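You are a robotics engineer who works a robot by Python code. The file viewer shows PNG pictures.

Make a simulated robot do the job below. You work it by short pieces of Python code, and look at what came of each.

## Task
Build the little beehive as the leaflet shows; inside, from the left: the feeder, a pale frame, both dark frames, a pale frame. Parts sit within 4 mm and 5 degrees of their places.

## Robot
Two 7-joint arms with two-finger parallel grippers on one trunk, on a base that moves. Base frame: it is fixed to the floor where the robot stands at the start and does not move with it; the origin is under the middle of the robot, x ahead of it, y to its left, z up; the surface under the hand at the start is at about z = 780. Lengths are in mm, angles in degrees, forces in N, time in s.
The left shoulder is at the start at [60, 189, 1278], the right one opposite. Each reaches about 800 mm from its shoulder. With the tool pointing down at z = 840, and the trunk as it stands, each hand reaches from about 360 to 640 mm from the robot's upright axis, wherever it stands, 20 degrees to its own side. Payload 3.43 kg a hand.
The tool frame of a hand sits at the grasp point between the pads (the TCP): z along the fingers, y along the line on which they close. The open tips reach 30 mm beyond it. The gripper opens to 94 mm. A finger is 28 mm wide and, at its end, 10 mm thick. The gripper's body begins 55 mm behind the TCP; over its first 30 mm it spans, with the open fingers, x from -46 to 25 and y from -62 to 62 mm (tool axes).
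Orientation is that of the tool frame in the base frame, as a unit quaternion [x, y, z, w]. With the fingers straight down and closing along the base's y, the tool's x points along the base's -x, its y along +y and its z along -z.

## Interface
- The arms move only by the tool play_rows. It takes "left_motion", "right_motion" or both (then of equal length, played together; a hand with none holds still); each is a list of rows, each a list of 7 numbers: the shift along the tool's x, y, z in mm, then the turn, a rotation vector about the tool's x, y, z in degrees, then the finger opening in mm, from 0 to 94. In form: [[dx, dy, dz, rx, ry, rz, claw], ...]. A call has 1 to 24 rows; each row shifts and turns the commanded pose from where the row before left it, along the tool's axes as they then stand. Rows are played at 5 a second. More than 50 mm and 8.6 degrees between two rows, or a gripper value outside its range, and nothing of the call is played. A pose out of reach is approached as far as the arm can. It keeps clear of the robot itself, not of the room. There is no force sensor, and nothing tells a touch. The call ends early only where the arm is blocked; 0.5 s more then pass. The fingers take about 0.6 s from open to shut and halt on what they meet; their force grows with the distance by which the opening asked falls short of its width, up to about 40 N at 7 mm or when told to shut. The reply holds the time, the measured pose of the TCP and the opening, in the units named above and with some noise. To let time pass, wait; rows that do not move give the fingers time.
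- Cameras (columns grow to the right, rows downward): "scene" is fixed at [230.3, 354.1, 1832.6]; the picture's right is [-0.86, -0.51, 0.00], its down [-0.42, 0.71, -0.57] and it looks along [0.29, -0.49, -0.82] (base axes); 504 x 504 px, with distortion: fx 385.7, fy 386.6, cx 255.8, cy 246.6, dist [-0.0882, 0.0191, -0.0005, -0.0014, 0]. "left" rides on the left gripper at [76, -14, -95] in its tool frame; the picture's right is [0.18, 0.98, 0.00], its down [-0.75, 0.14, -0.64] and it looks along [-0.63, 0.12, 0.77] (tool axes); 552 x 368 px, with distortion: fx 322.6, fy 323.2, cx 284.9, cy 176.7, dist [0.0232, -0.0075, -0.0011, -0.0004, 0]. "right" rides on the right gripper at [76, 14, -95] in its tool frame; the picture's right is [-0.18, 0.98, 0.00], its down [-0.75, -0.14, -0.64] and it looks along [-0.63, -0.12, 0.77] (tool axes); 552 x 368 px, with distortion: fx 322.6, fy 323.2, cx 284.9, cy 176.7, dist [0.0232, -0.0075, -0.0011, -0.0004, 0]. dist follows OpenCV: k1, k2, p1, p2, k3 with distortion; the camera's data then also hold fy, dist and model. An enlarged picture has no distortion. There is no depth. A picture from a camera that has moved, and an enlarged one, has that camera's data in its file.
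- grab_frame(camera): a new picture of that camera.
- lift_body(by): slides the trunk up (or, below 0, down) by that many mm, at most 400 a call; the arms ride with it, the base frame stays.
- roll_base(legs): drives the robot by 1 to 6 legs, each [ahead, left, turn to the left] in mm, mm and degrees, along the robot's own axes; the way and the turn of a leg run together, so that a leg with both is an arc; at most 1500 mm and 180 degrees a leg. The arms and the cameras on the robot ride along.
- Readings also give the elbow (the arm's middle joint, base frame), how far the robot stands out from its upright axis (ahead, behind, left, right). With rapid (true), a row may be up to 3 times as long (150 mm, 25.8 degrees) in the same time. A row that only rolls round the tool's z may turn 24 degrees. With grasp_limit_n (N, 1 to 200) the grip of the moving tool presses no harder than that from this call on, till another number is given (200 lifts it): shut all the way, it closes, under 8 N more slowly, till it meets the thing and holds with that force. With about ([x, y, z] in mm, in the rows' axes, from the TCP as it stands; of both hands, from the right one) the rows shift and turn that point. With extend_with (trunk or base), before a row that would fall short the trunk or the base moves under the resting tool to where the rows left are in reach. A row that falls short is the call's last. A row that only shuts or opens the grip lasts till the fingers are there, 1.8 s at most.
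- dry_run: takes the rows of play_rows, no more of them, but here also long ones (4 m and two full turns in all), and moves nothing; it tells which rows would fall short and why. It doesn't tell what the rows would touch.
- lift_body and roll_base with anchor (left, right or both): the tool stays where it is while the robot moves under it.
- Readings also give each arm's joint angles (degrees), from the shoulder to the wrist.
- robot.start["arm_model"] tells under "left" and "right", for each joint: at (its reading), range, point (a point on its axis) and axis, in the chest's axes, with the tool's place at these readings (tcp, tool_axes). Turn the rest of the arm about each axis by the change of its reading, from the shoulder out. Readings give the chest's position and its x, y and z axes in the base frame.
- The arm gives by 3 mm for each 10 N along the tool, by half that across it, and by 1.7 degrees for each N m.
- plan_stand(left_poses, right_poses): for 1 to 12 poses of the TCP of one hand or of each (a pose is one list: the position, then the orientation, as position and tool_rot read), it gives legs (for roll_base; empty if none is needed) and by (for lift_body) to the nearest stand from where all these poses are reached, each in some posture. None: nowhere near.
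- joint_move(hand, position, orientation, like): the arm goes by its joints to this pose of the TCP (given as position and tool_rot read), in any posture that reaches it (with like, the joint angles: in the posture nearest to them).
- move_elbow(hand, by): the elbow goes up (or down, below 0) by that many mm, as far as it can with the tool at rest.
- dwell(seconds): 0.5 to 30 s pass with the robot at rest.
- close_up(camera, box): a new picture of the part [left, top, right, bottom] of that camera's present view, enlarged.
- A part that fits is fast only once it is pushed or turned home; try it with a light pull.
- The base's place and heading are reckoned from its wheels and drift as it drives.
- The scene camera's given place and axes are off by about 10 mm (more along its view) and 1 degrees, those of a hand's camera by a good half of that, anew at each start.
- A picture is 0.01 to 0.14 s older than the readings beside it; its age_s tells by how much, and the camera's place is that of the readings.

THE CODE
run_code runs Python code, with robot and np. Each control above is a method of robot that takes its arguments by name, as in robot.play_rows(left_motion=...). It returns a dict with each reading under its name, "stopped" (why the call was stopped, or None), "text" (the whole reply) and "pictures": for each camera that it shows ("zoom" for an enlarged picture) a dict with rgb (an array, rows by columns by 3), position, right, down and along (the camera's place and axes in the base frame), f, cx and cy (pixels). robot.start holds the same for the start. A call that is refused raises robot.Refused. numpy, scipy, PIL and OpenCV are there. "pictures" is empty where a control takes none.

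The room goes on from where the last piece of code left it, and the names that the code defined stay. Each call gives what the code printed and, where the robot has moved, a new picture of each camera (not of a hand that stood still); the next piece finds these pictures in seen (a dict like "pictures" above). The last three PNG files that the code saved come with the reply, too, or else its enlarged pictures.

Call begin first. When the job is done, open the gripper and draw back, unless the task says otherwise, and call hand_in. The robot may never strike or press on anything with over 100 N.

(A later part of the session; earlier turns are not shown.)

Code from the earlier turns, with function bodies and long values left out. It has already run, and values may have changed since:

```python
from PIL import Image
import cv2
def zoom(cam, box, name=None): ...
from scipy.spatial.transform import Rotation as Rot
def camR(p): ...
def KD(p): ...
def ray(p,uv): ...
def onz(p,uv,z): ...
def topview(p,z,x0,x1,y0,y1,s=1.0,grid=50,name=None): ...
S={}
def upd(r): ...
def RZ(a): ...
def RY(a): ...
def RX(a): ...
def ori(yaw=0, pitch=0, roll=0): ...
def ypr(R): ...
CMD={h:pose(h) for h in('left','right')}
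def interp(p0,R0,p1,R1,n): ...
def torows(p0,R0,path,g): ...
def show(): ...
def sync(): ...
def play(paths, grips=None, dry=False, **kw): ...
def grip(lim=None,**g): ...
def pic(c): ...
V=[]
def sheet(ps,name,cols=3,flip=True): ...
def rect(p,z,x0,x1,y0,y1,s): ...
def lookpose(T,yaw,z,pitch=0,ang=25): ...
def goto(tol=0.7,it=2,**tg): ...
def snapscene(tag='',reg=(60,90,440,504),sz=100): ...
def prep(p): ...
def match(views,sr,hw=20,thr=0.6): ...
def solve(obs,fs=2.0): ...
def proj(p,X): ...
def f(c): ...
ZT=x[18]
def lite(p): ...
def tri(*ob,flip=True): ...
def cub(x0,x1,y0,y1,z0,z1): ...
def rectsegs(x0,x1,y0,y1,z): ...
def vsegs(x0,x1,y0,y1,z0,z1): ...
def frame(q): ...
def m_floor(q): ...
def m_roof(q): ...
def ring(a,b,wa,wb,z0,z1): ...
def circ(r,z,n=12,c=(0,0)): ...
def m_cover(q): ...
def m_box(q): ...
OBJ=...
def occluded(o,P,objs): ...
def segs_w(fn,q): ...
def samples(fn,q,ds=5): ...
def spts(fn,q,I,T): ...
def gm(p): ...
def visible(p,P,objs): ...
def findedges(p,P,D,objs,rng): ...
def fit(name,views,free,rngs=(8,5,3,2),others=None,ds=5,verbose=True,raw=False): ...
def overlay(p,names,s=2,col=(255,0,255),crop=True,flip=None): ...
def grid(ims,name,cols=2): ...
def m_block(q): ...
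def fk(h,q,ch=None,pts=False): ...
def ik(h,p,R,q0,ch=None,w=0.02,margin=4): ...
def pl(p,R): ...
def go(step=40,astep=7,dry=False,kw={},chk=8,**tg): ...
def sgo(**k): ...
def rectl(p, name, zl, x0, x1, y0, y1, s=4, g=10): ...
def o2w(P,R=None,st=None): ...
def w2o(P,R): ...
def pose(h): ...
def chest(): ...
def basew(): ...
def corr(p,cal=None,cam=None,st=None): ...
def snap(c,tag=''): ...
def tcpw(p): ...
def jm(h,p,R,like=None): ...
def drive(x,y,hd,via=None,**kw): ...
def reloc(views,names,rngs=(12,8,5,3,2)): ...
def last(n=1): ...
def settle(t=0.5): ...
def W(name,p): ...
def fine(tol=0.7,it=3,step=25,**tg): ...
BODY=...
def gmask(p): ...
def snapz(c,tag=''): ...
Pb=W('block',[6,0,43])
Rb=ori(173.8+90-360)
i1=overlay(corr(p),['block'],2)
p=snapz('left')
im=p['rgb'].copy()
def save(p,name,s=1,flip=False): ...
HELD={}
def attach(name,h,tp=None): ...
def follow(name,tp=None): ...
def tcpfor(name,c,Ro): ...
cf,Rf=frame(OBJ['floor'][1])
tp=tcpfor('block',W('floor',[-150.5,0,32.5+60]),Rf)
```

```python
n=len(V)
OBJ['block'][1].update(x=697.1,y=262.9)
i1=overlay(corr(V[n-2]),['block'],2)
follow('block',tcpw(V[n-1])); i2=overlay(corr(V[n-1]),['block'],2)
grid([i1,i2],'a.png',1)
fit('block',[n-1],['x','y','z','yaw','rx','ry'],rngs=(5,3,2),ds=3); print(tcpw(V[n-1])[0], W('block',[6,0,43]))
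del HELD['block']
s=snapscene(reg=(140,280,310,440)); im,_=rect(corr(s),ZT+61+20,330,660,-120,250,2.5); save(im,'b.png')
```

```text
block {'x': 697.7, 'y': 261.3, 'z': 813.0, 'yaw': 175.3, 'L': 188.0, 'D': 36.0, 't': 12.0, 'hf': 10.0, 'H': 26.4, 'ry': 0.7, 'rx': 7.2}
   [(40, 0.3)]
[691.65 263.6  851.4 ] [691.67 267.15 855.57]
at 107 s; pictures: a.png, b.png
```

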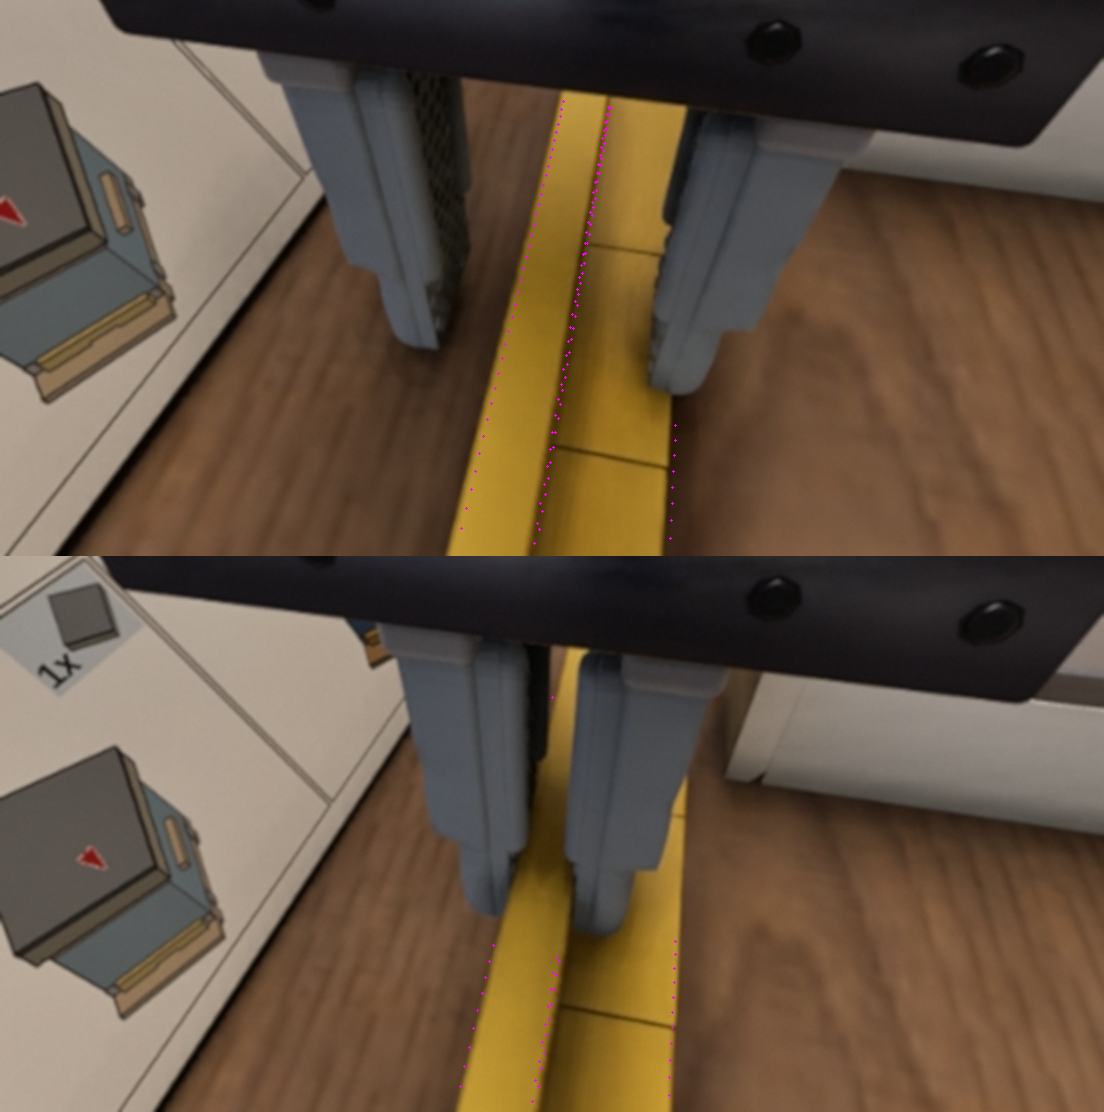

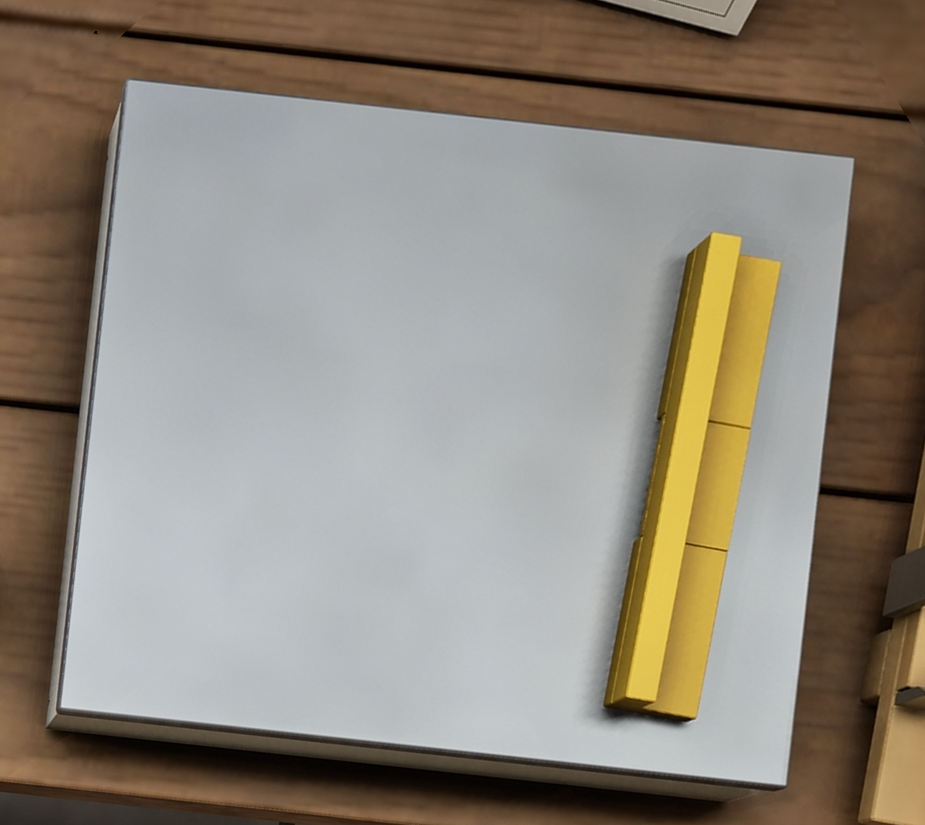

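```python
def tool_ray(p,uv,sub=None):
    q=corr(lite(p)) if sub is None else corr(p)['z'][sub]
    t,R=tcpw(p); o,d=ray(q,uv); return R.inv().apply(o-t),R.inv().apply(d)
def fingerview(p,s,sc=8):
    q=corr(p); t,R=tcpw(p); g=p.get('g',94)/2
    # plane of the pad's face: picture x = tool x, picture down = tool z
    M=R*Rot.from_matrix(np.array([[0,1,0],[0,0,1],[-1,0,0]])@np.diag([1,1,1])*np.array([1,-1,1]))
    q['nomask']=1
    return rectl(q,(t,M),s*g*M.inv().apply(R.apply([0,1,0]))[2],-40,45,-30,30,sc,10)
for p in(V[18],V[19]): p['st']=0
grid([fingerview(V[18],1),fingerview(V[18],-1),fingerview(V[19],1),fingerview(V[19],-1)],'a.png',4)
```

```text
at 107 s; pictures: a.png
```

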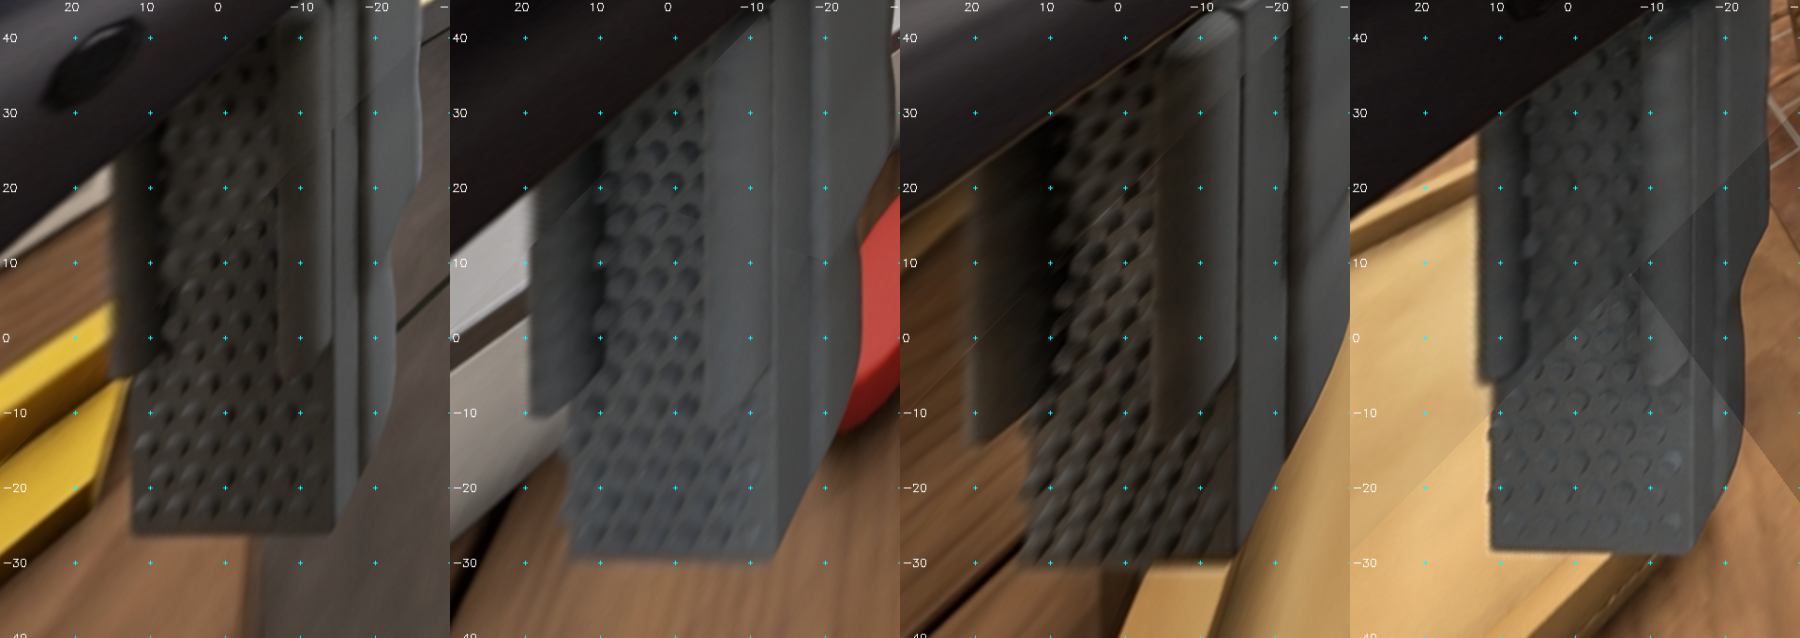

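```python
go(left=(CMD['left'][0]+[0,0,90],None)); grip(left=94,lim=200)
sgo(left=([330,-40,1020],ori(-5)),right=([330,-400,1080],ori(10))); settle()
snapz('left');snapz('right')
OBJ['block'][1].update(x=470,y=-19,z=ZT+61.3,yaw=-99,rx=0,ry=0)
reloc(last(2),['floor','roof','cover','box'])
fit('block',[len(V)-3],['x','y','yaw'],rngs=(8,5,3,2),ds=3)
fit('roof',[len(V)-3],['x','y','yaw'],rngs=(3,2),ds=3)
sgo(left=([400,-20,960],ori(-9))); settle(); snapz('left')
fit('block',[len(V)-1,len(V)-3],['x','y','yaw'],rngs=(5,3,2),ds=3)
grid([overlay(i,list(OBJ),1.5) for i in last(3)],'a.png')
```

```text
_all {'x': 553.5, 'y': -404.8, 'z': 0.0, 'yaw': 0.0}
   [(152, 0.6), (392, 0.3)]
OFF [-0.48  2.5   0.41] base [  37.18 -199.94   -0.09]
block {'x': 472.6, 'y': -14.8, 'z': 840.0, 'yaw': -100.6, 'L': 188.0, 'D': 36.0, 't': 12.0, 'hf': 10.0, 'H': 26.4, 'ry': 0.0, 'rx': 0.0}
   [(265, 0.2)]
roof {'x': 492.3, 'y': 62.7, 'z': 778.7, 'yaw': 83.8, 'L': 300.0, 'W': 258.8, 'h': 61.3}
   [(397, 0.2)]
block {'x': 473.9, 'y': -11.7, 'z': 840.0, 'yaw': -100.5, 'L': 188.0, 'D': 36.0, 't': 12.0, 'hf': 10.0, 'H': 26.4, 'ry': 0.0, 'rx': 0.0}
   [(299, 0.2), (301, 0.3)]
at 116 s; pictures: scene, right, left, a.png
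```

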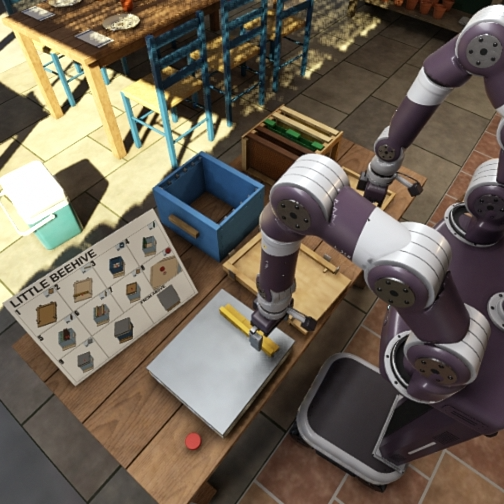

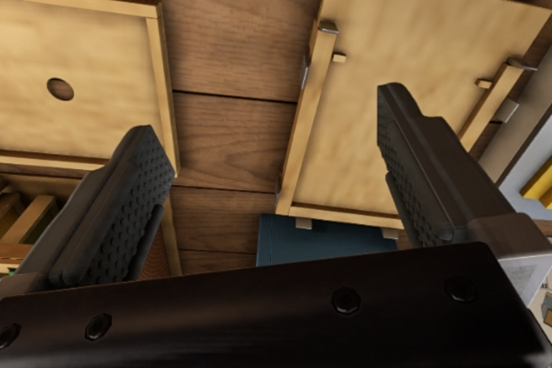

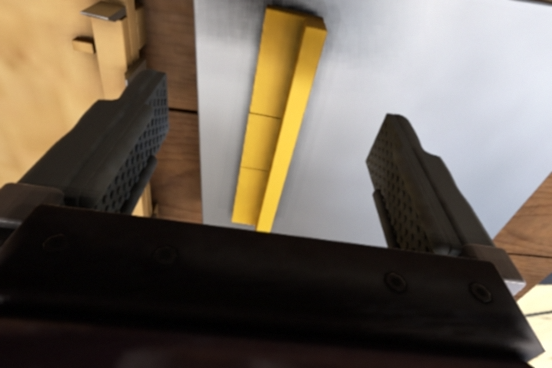

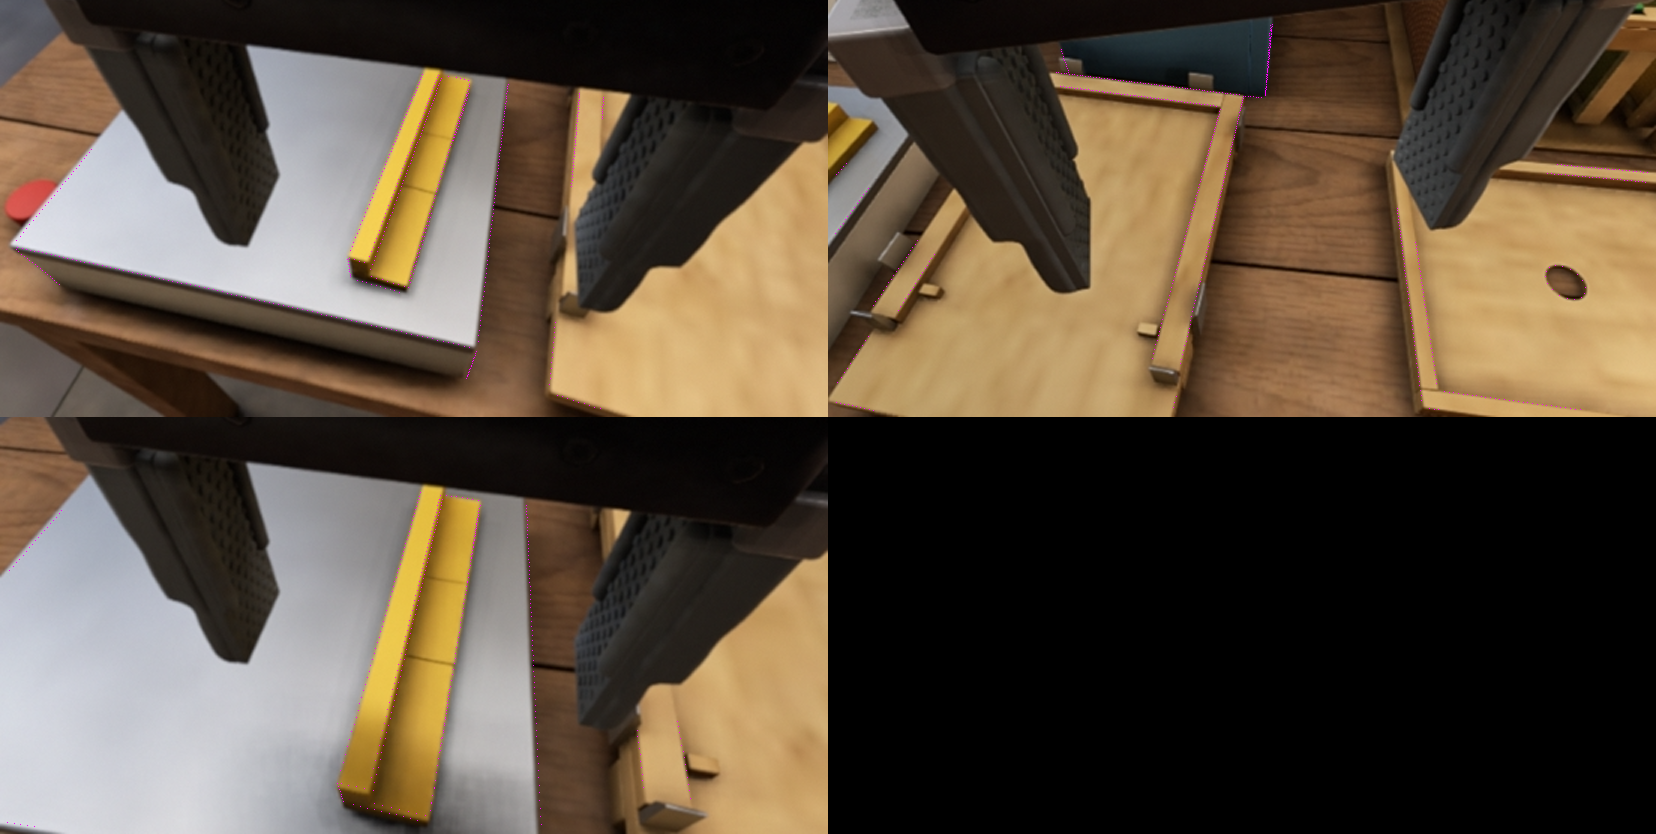

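```python
fit('block',[len(V)-1],['x','y','yaw'],rngs=(2,1.5),ds=3)
Rb=ori(OBJ['block'][1]['yaw']+90); Pb=W('block',[6,0,0])
sgo(left=(Pb+[0,0,90],Rb),right=([360,-260,925],ori(65,20)))
grip(left=30)
fine(left=(Pb+[0,0,48],Rb),it=2,step=15)
c0=CMD['left'][0].copy()
for k in range(1,8):
    go(left=(c0-[0,0,1.8*k],None)); 
    print(round(CMD['left'][0][2]-Pb[2],1), pose('left')[0]-Pb, pose('left')[0]-CMD['left'][0])
    if (pose('left')[0]-CMD['left'][0])[2]>2.0: break
snapz('left');p=snapz('right')
z=zoom('right',[200,60,380,190])
grid([overlay(len(V)-2,['block'],1.5),overlay(len(V)-1,['block'],1.5),z['rgb'][::-1,::-1]],'a.png')
```

```text
block {'x': 473.7, 'y': -11.7, 'z': 840.0, 'yaw': -100.5, 'L': 188.0, 'D': 36.0, 't': 12.0, 'hf': 10.0, 'H': 26.4, 'ry': 0.0, 'rx': 0.0}
   [(294, 0.2)]
fine 1 {'left': (array([-0.07,  0.34,  0.72]), array([ 0.1 , -0.12, -0.32]))}
46.9 [-1.77  0.82 46.82] [-1.7   0.49 -0.1 ]
45.1 [-1.17  0.53 44.22] [-1.1   0.19 -0.9 ]
43.3 [-1.17  0.43 42.82] [-1.1   0.09 -0.5 ]
41.5 [-1.37  0.43 42.42] [-1.3   0.09  0.9 ]
39.7 [-1.37  0.33 42.32] [-1.3  -0.01  2.6 ]
at 125 s; pictures: scene, right, left, a.png
```

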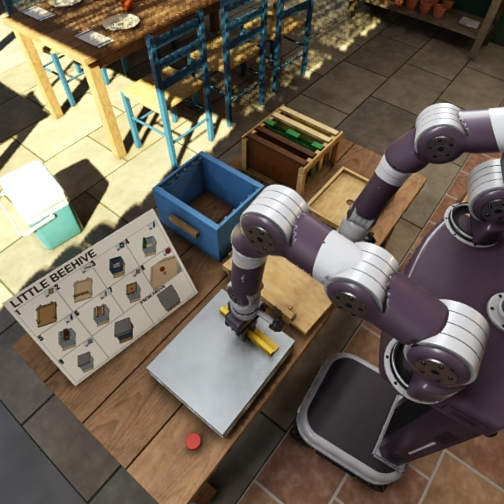

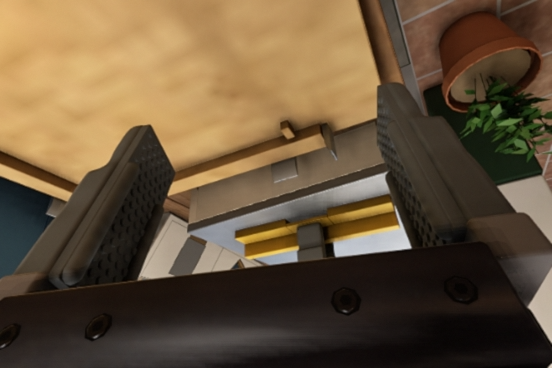

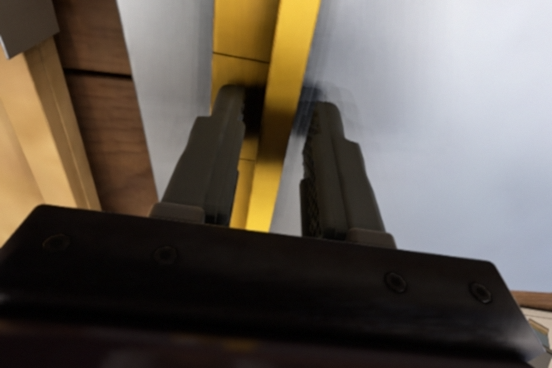

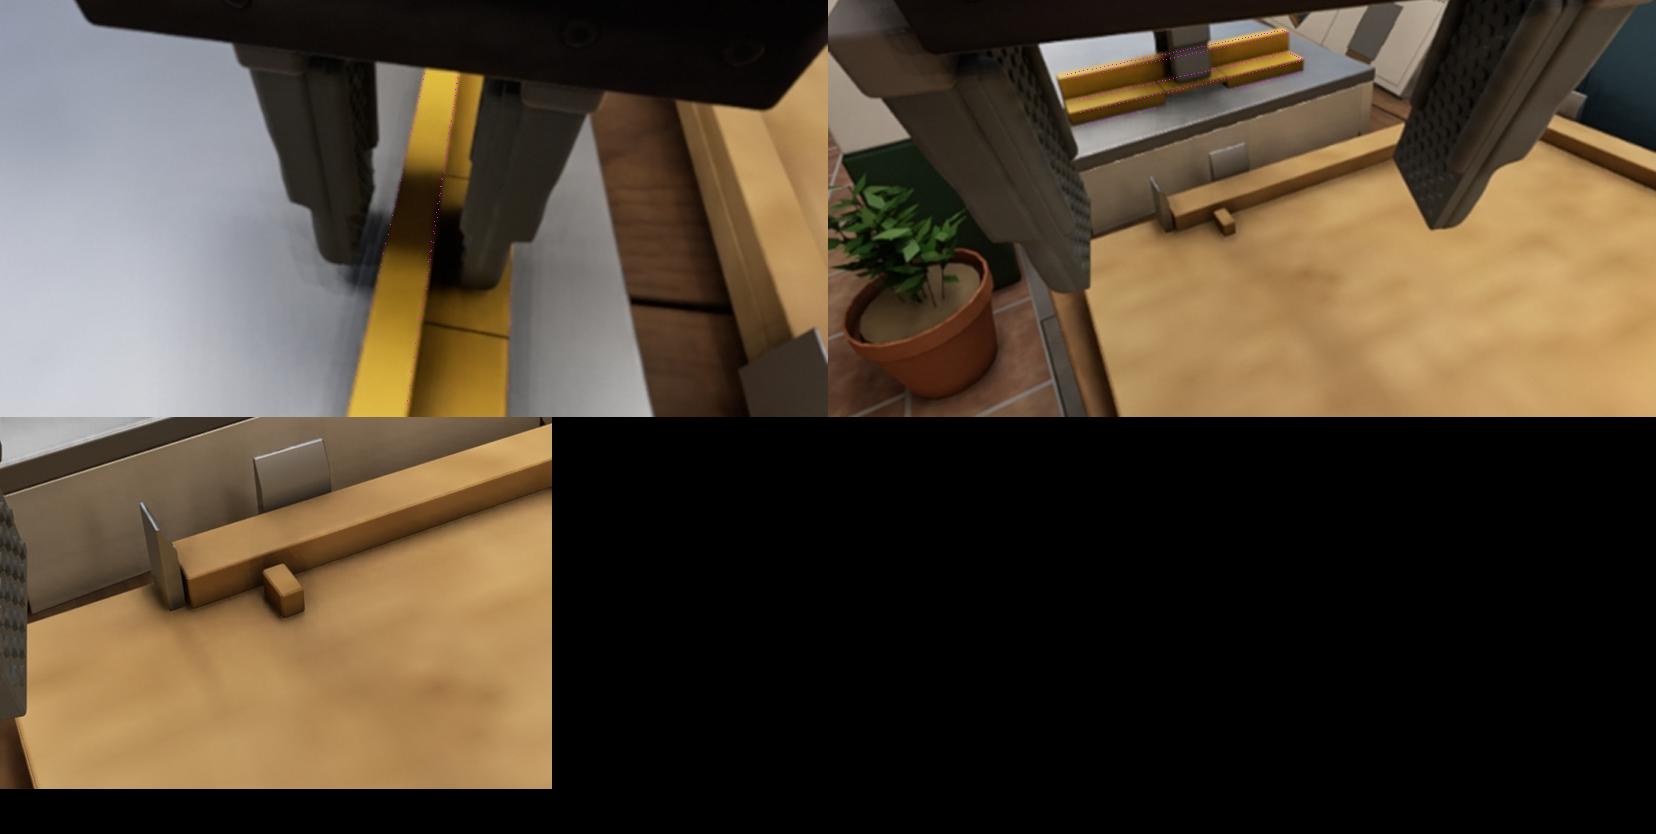

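```python
go(left=(c0-[0,0,5.4],None)); settle(); print(pose('left')[0]-Pb)
grip(left=0,lim=200); settle(); sync(); print(pose('left')[0]-Pb,S['left_grip_width'])
attach('block','left')
ims=[zoom('right',[220,190,400,270])['rgb'][::-1,::-1]]
il=[zoom('left',[180,10,380,160])['rgb'][::-1,::-1]]
go(left=(CMD['left'][0]+[0,0,7],None))
for k in range(3):
    ims.append(zoom('right',[220,190,400,270])['rgb'][::-1,::-1]); il.append(zoom('left',[180,10,380,160])['rgb'][::-1,::-1]); print(S['time_s'],pose('left')[0]-Pb,S['left_grip_width'])
    if k<2: settle(4)
grid(ims,'a.png',2); grid(il,'b.png',2)
```

```text
[-2.27  0.02 42.42]
[-0.97  0.83 43.02] 11.0
127.8 [-2.17  0.62 50.12] 11.0
131.8 [-2.07  0.72 49.92] 11.0
135.8 [-2.07  0.72 49.92] 11.0
at 136 s; pictures: scene, left, a.png, b.png
```

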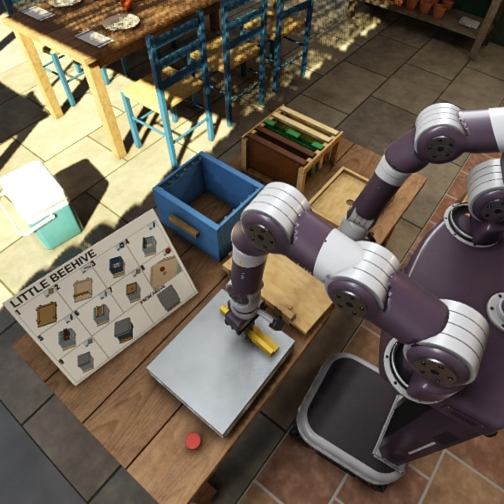

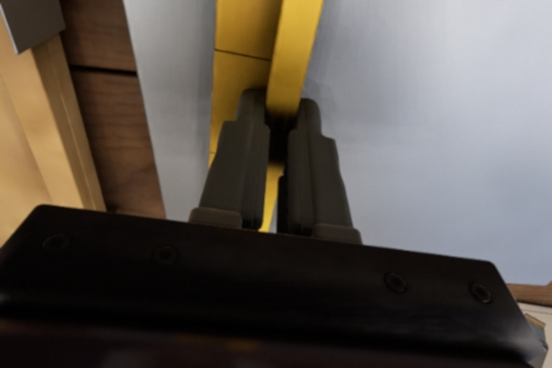

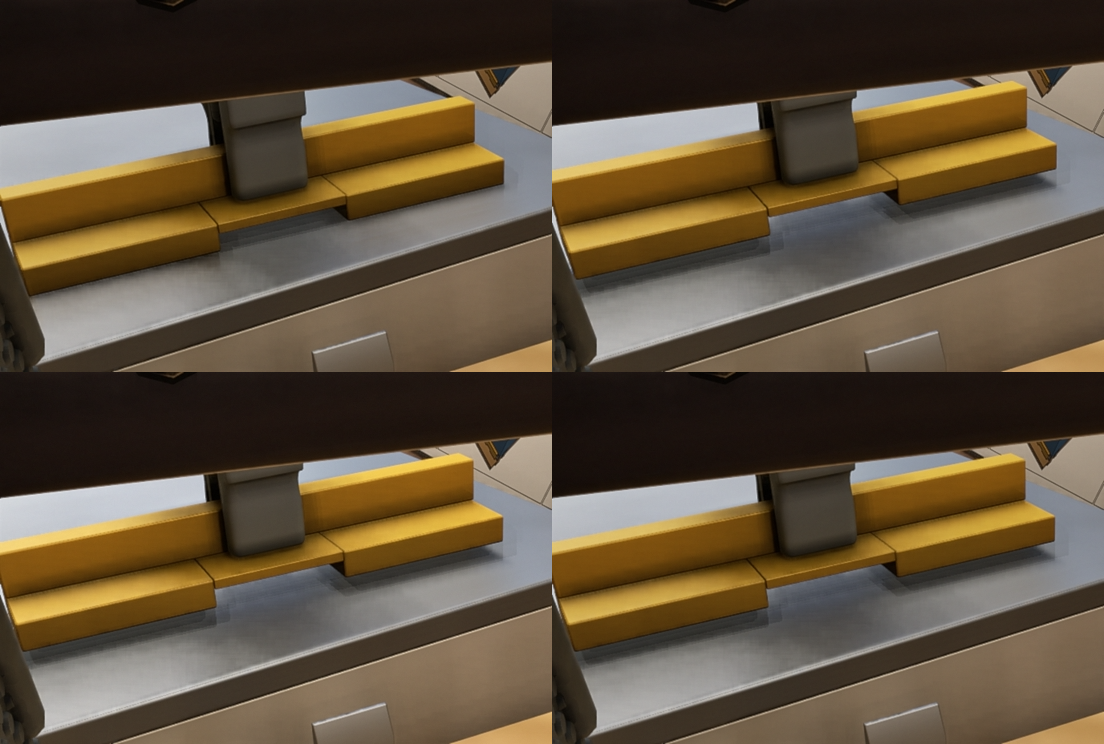

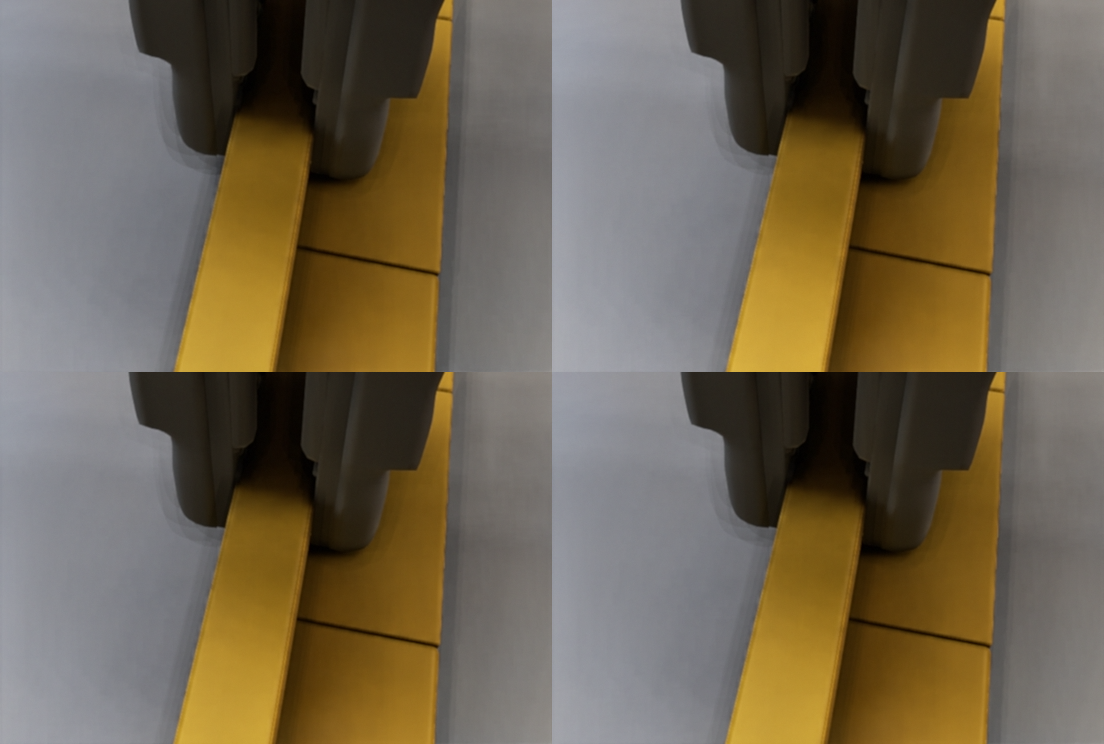

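```python
sgo(right=([360,-330,1020],ori(65,10)))
sgo(right=([330,-520,950],ori(65,10)))
go(left=(CMD['left'][0]+[0,0,25],None),step=15)
tp=tcpfor('block',W('floor',[-151.5,0,32.5+36]),Rf); print(tp[0],ypr(tp[1]))
sgo(left=(np.r_[420,-200,CMD['left'][0][2]],tp[1]),step=20,astep=5); print(S['left_grip_width'])
fine(left=tp,it=2,step=15); show()
snapz('left');snapz('right');s=snapscene(reg=(270,250,360,340),sz=100)
follow('block')
grid([overlay(len(V)-3,['block','floor'],1.5),overlay(len(V)-2,['block','floor'],1.5),overlay(dict(corr(s)['z'][0],cam='scene'),['block','floor'],1.5)],'a.png')
```

```text
[ 360.25 -239.82  890.2 ] [79.59  0.1   0.13]
11.0
fine 1 {'left': (array([ 1.14, -1.77, -0.8 ]), array([0.05, 0.04, 0.11]))}
left [ 361.4 -241.6  889.4] [79.7   0.15  0.18] g 11.0 j [-40.7, 70.7, -3.5, 112.4, -0.6, 0.5, 121.1] err [0. 0. 0.]
right [ 330.2 -520.3  951.4] [65.24 10.22  0.04] g 94.1 j [36.6, 17.5, 65.3, 91.8, 53.6, 12.3, -155.0] err [0. 0. 0.]
t 147.3 base [36.2, -202.7, -0.5] chest [38.8, -206.2, 1283.6]
at 147 s; pictures: scene, right, left, a.png
```

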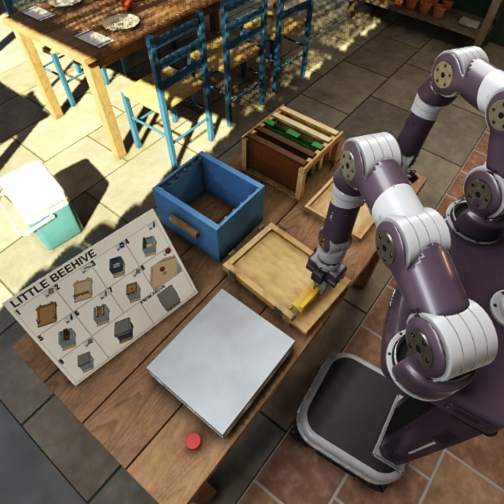

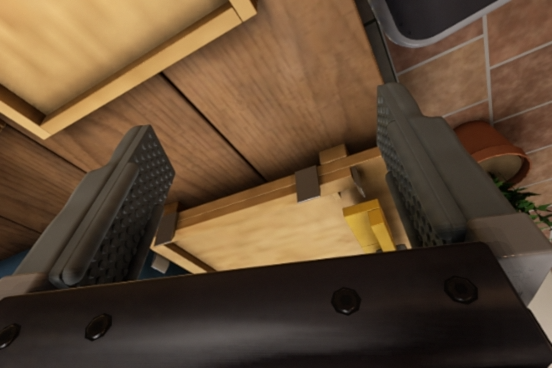

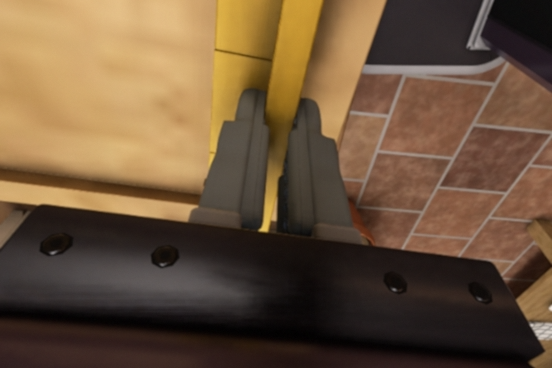

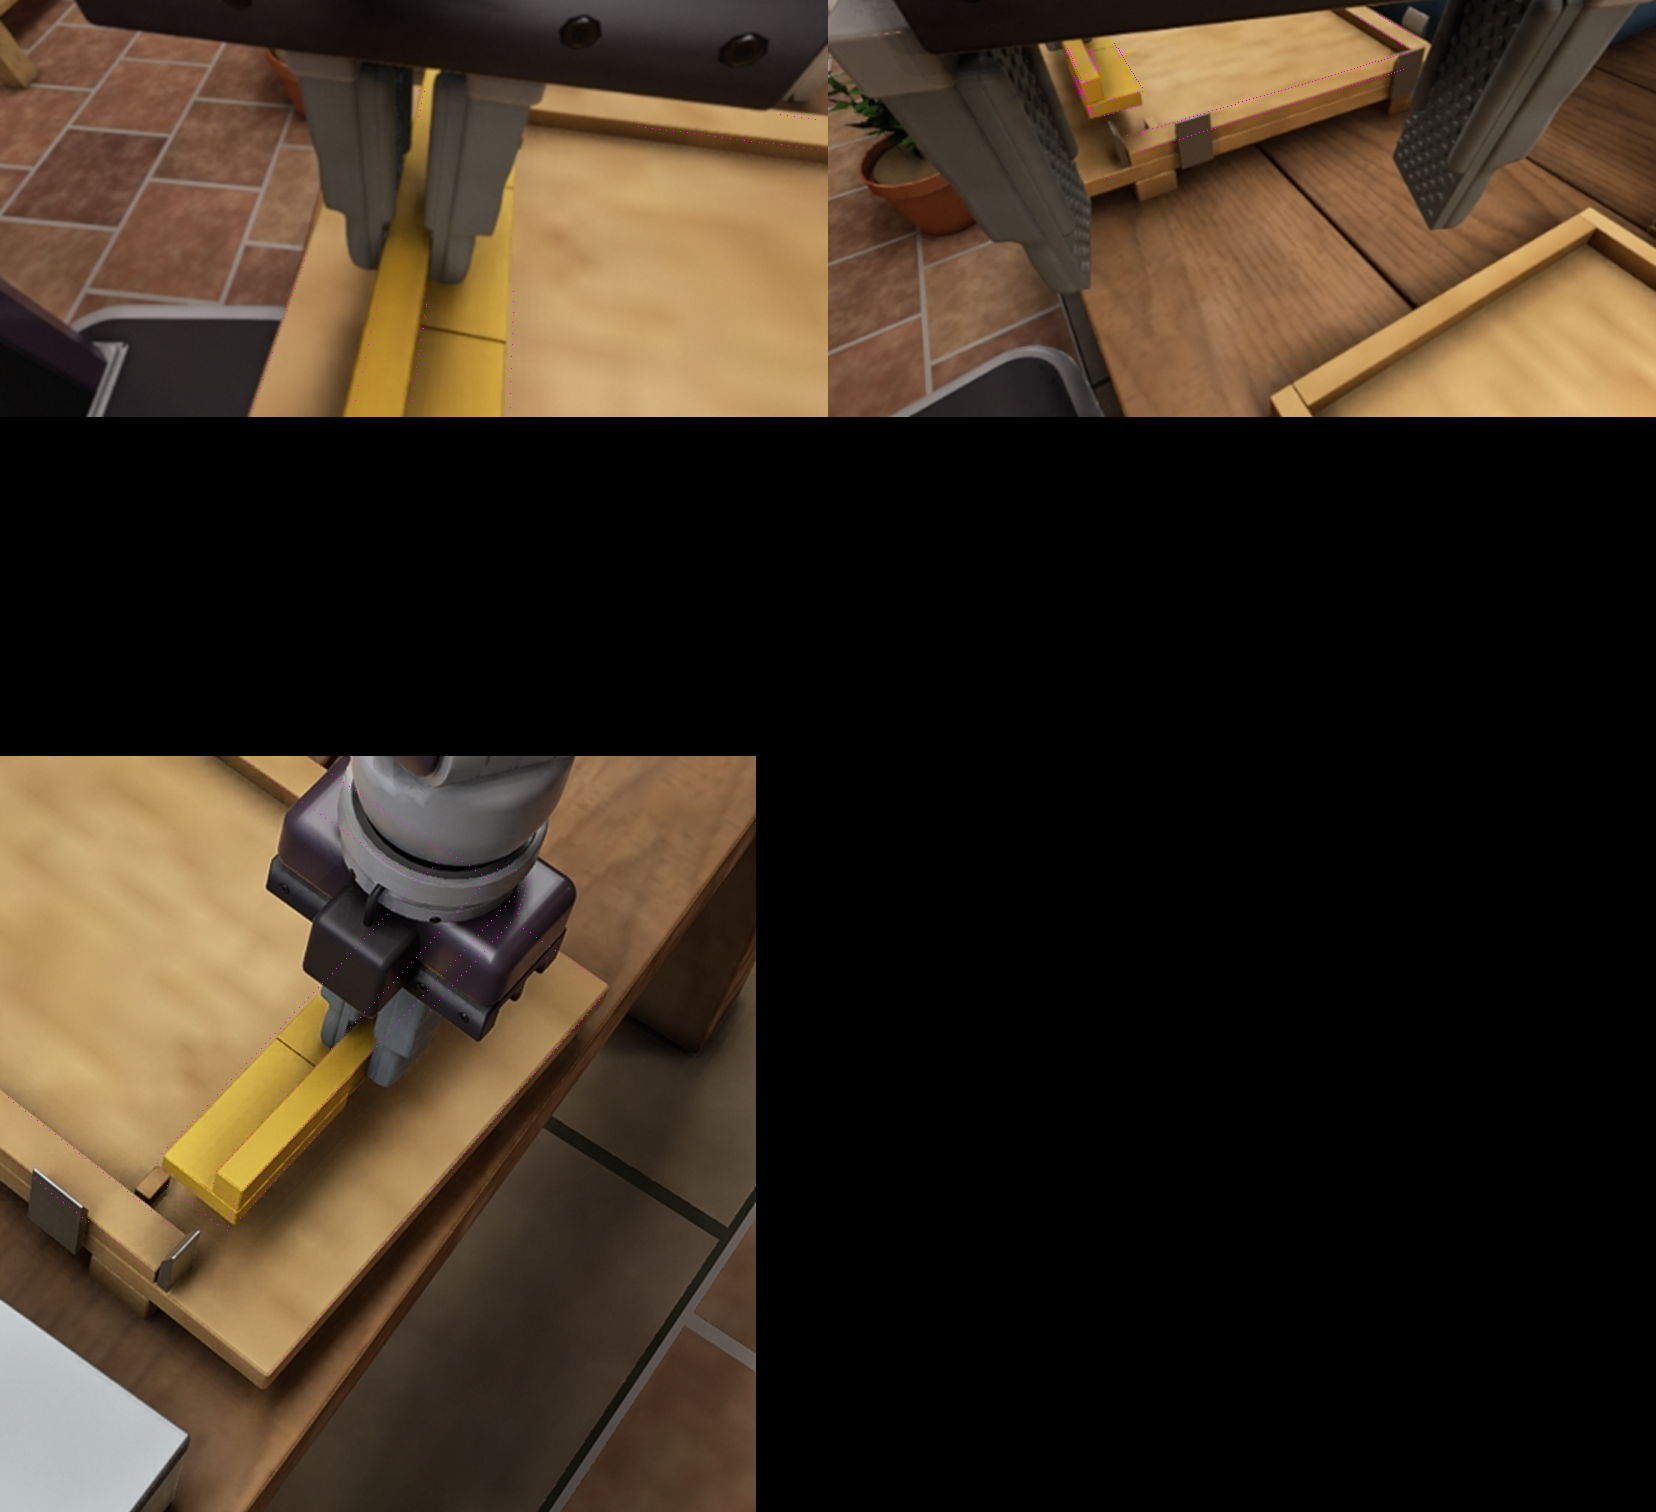

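```python
def m_floor(q):
    a,b,w,h,hb,e=q['L']/2,q['W']/2,q['w'],q['h'],q['hb'],q['e']
    C=[cub(-a-e,a,-b,b,hb-12,hb),cub(-a,a,b-w,b,hb,h),cub(-a,a,-b,-b+w,hb,h),cub(a-w,a,-b,b,hb,h)]
    for s in(1,-1):
        y=sorted([s*96,s*114]); C.append(cub(-142,-136,*y,hb,h+14))
        y=sorted([s*116,s*122]); C+= [cub(-101,-75,*y,hb,h+14),cub(75,101,*y,hb,h+14)]
    s=[((-a,b,h),(a,b,h)),((-a,-b,h),(a,-b,h)),((a,-b,h),(a,b,h)),((-a,b-w,h),(a-w,b-w,h)),((-a,-b+w,h),(a-w,-b+w,h)),((a-w,-b+w,h),(a-w,b-w,h)),((-a-e,-b,hb),(-a-e,b,hb)),((-a-e,-b,hb),(-a-8,-b,hb)),((-a-e,b,hb),(-a-8,b,hb)),
       ((-a,b-w,hb),(a-w,b-w,hb)),((-a,-b+w,hb),(a-w,-b+w,hb))]
    return C,s
OBJ['floor']=(m_floor,OBJ['floor'][1])
def movecam(p,c,R,c0):
    # world point P is seen at c+R(P-c0): move the camera by the inverse
    q=dict(p); Ri=R.inv(); q['position']=Ri.apply(np.array(p['position'])-c)+c0
    for k in('right','down','along'): q[k]=Ri.apply(np.array(p[k]))
    if 'z' in p: q['z']=[movecam(z,c,R,c0) for z in p['z']]
    return q
def camfit(p,names,free=('x','y','yaw'),rngs=(4,2.5,1.5),verbose=True):
    if isinstance(p,(int,np.integer)): p=corr(V[p])
    sg=np.concatenate([segs_w(*OBJ[k]) for k in names]); c0=sg.reshape(-1,3).mean(0); p0=p['position']
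    for rng in rngs:
        OBJ['_all']=(lambda q:([],sg-c0),dict(x=c0[0],y=c0[1],z=c0[2],yaw=0.,rx=0.,ry=0.))
        q=fit('_all',[p],list(free),rngs=(rng,),verbose=False)
        p=movecam(p,*frame(q),c0)
    del OBJ['_all']
    if verbose: print('camfit',p['cam'],p['position']-p0)
    return p
OBJ['block'][1].update(hf=11.5,H=26)
sgo(right=([280,-450,950],ori(35,0))); settle()
sync(); follow('block')
snapz('right'); s=snapscene(reg=(220,220,360,340),sz=84); n=len(V)
pr=camfit(n-2,['floor']); ps=camfit(n-1,['floor'])
def rel(name,ref):
    c,R=frame(OBJ[name][1]); c0,R0=frame(OBJ[ref][1]); return R0.inv().apply(c-c0),(R0.inv()*R).as_euler('ZYX',degrees=True)
print('kin',rel('block','floor'))
fit('block',[pr,ps],['x','y','z','yaw','rx'],rngs=(3,2,1.5),ds=3); print(rel('block','floor'))
grid([overlay(pr,['block','floor'],2),overlay(dict(pr['z'][1],cam=None),['block','floor'],2,flip=True)],'a.png',1)
```

```text
camfit right [-0.05 -0.24  0.  ]
camfit scene [1.77 1.31 0.  ]
kin (array([-150.65,    0.82,   67.71]), array([0.11, 0.05, 0.04]))
block {'x': 356.6, 'y': -238.2, 'z': 843.7, 'yaw': -9.9, 'L': 188.0, 'D': 36.0, 't': 12.0, 'hf': 11.5, 'H': 26.0, 'ry': 0.1, 'rx': 0.7}
   [(57, 0.7), (173, 0.3)]
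(array([-150.05,   -0.19,   64.99]), array([0.27, 0.05, 0.74]))
at 150 s; pictures: scene, right, a.png
```

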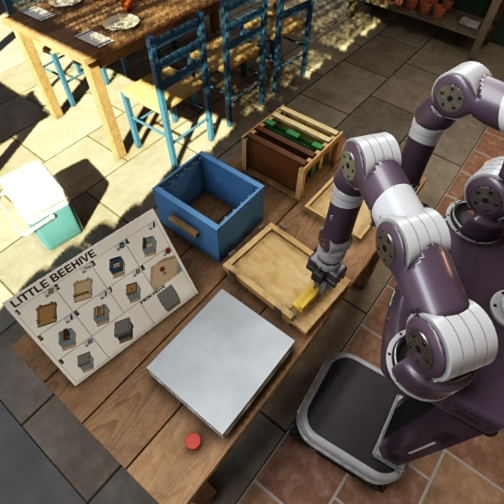

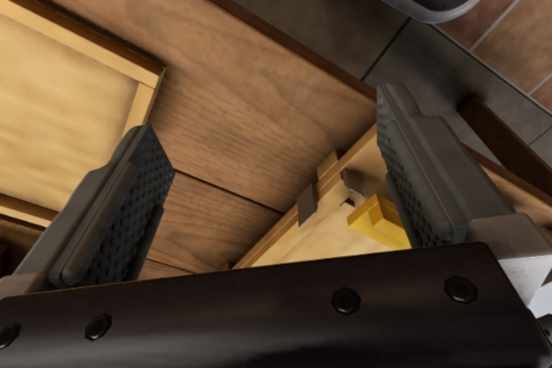

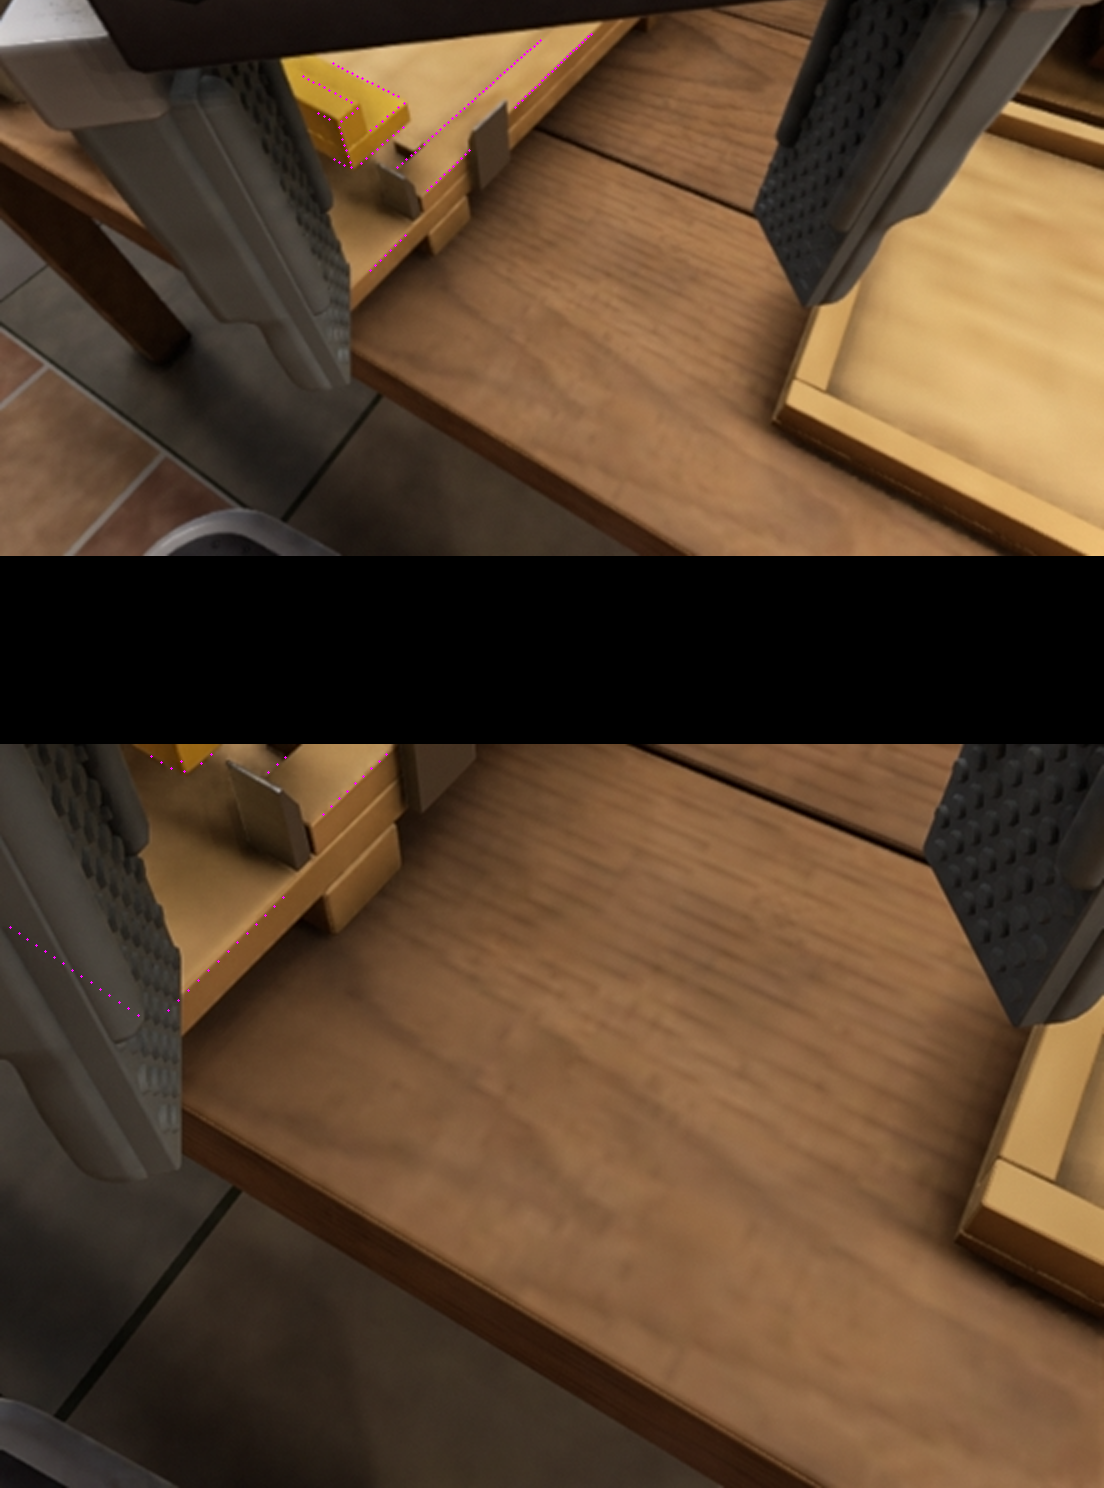

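```python
def lower(hs,dz,step=3,thr=2.0,d=(0,0,-1),verbose=True):
    d=np.array(d,float); c0={h:CMD[h][0].copy() for h in hs}; n=int(np.ceil(dz/step))
    e0={h:pose(h)[0]-CMD[h][0] for h in hs}
    for k in range(1,n+1):
        go(**{h:(c0[h]+d*dz*k/n,None) for h in hs},chk=15)
        e={h:pose(h)[0]-CMD[h][0]-e0[h] for h in hs}
        if verbose: print(round(dz*k/n,1),*[(h[0],pose(h)[0].round(1),e[h].round(1),np.degrees((pose(h)[1]*CMD[h][1].inv()).as_rotvec()).round(1)) for h in hs])
        if max(-e[h]@d for h in hs)>thr: print('contact'); return False
    return True
attach('block','left')
go(left=(CMD['left'][0]+Rf.apply([-2,0,-2]),None)); 
ok=lower(['left'],13,3.3)
follow('block'); print(rel('block','floor'))
snapz('right'); s=snapscene(reg=(220,220,360,340),sz=84); n=len(V)
pr=camfit(n-2,['floor']); ps=camfit(n-1,['floor'])
fit('block',[pr,ps],['x','y','z','yaw','rx'],rngs=(3,2,1.5),ds=3); print(rel('block','floor'))
grid([zoom('right',[310,160,400,230])['rgb'][::-1,::-1],zoom('scene',[280,290,315,325])['rgb']],'a.png')
```

```text
3.2 ('l', array([ 359.8, -239.6,  885.4]), array([1.2, 0.6, 1.1]), array([0., 0., 0.]))
6.5 ('l', array([ 359. , -239.3,  882.7]), array([0.4, 0.9, 1.7]), array([0., 0., 0.]))
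9.8 ('l', array([ 359.4, -238.2,  878.4]), array([0.8, 2. , 0.6]), array([0., 0., 0.]))
13.0 ('l', array([ 359.5, -239.9,  874.7]), array([0.9, 0.3, 0.2]), array([0., 0., 0.]))
(array([-151.69,   -1.21,   50.29]), array([0.27, 0.05, 0.74]))
camfit right [-0.22 -0.06  0.  ]
camfit scene [1.78 1.34 0.  ]
block {'x': 355.9, 'y': -238.1, 'z': 829.0, 'yaw': -10.2, 'L': 188.0, 'D': 36.0, 't': 12.0, 'hf': 11.5, 'H': 26.0, 'ry': 0.1, 'rx': 0.8}
   [(53, 0.2), (175, 0.3)]
(array([-150.76,   -0.16,   50.29]), array([0.03, 0.05, 0.75]))
at 153 s; pictures: scene, left, a.png
```

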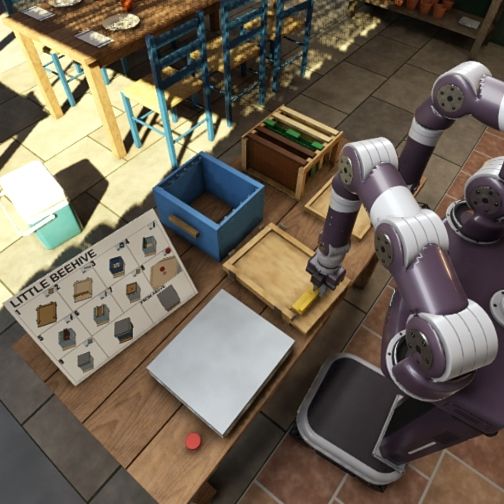

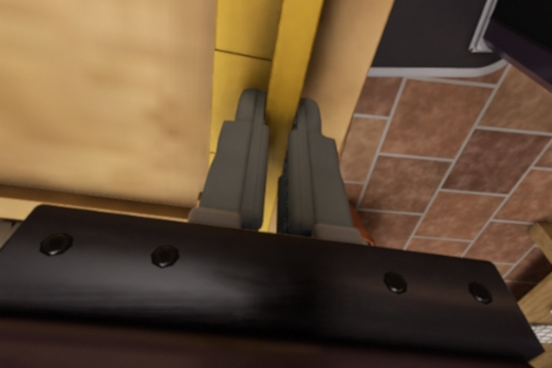

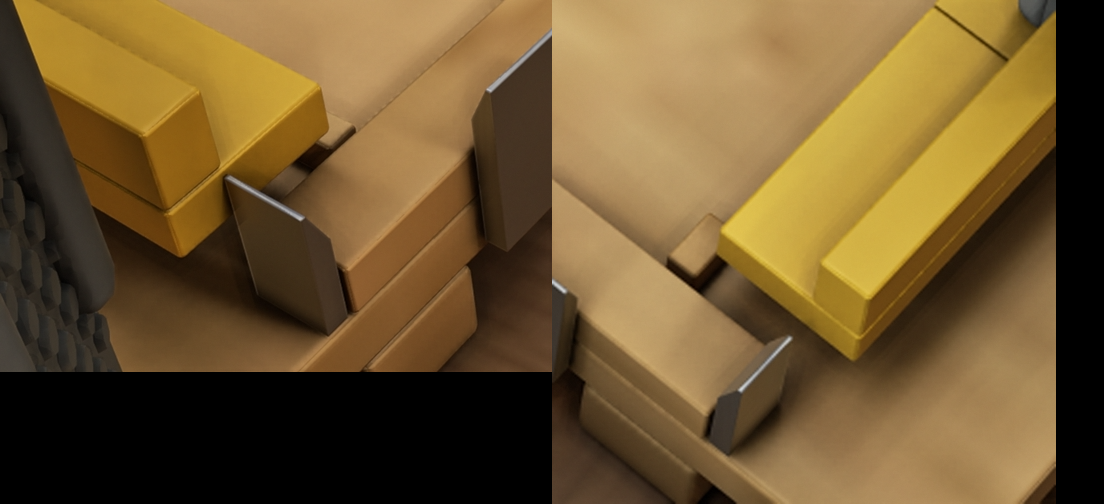

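```python
attach('block','left'); sync()
go(left=(CMD['left'][0]+Rf.apply([-1,0,-10]),None),step=3); follow('block'); print(rel('block','floor'),pose('left')[0]-CMD['left'][0])
grid([zoom('right',[310,150,400,220])['rgb'][::-1,::-1],zoom('scene',[280,290,315,325])['rgb']],'a.png')
```

```text
(array([-150.63,   -0.11,   43.57]), array([ 0.03, -0.3 ,  0.46])) [0.88 0.12 3.3 ]
at 154 s; pictures: scene, left, a.png
```

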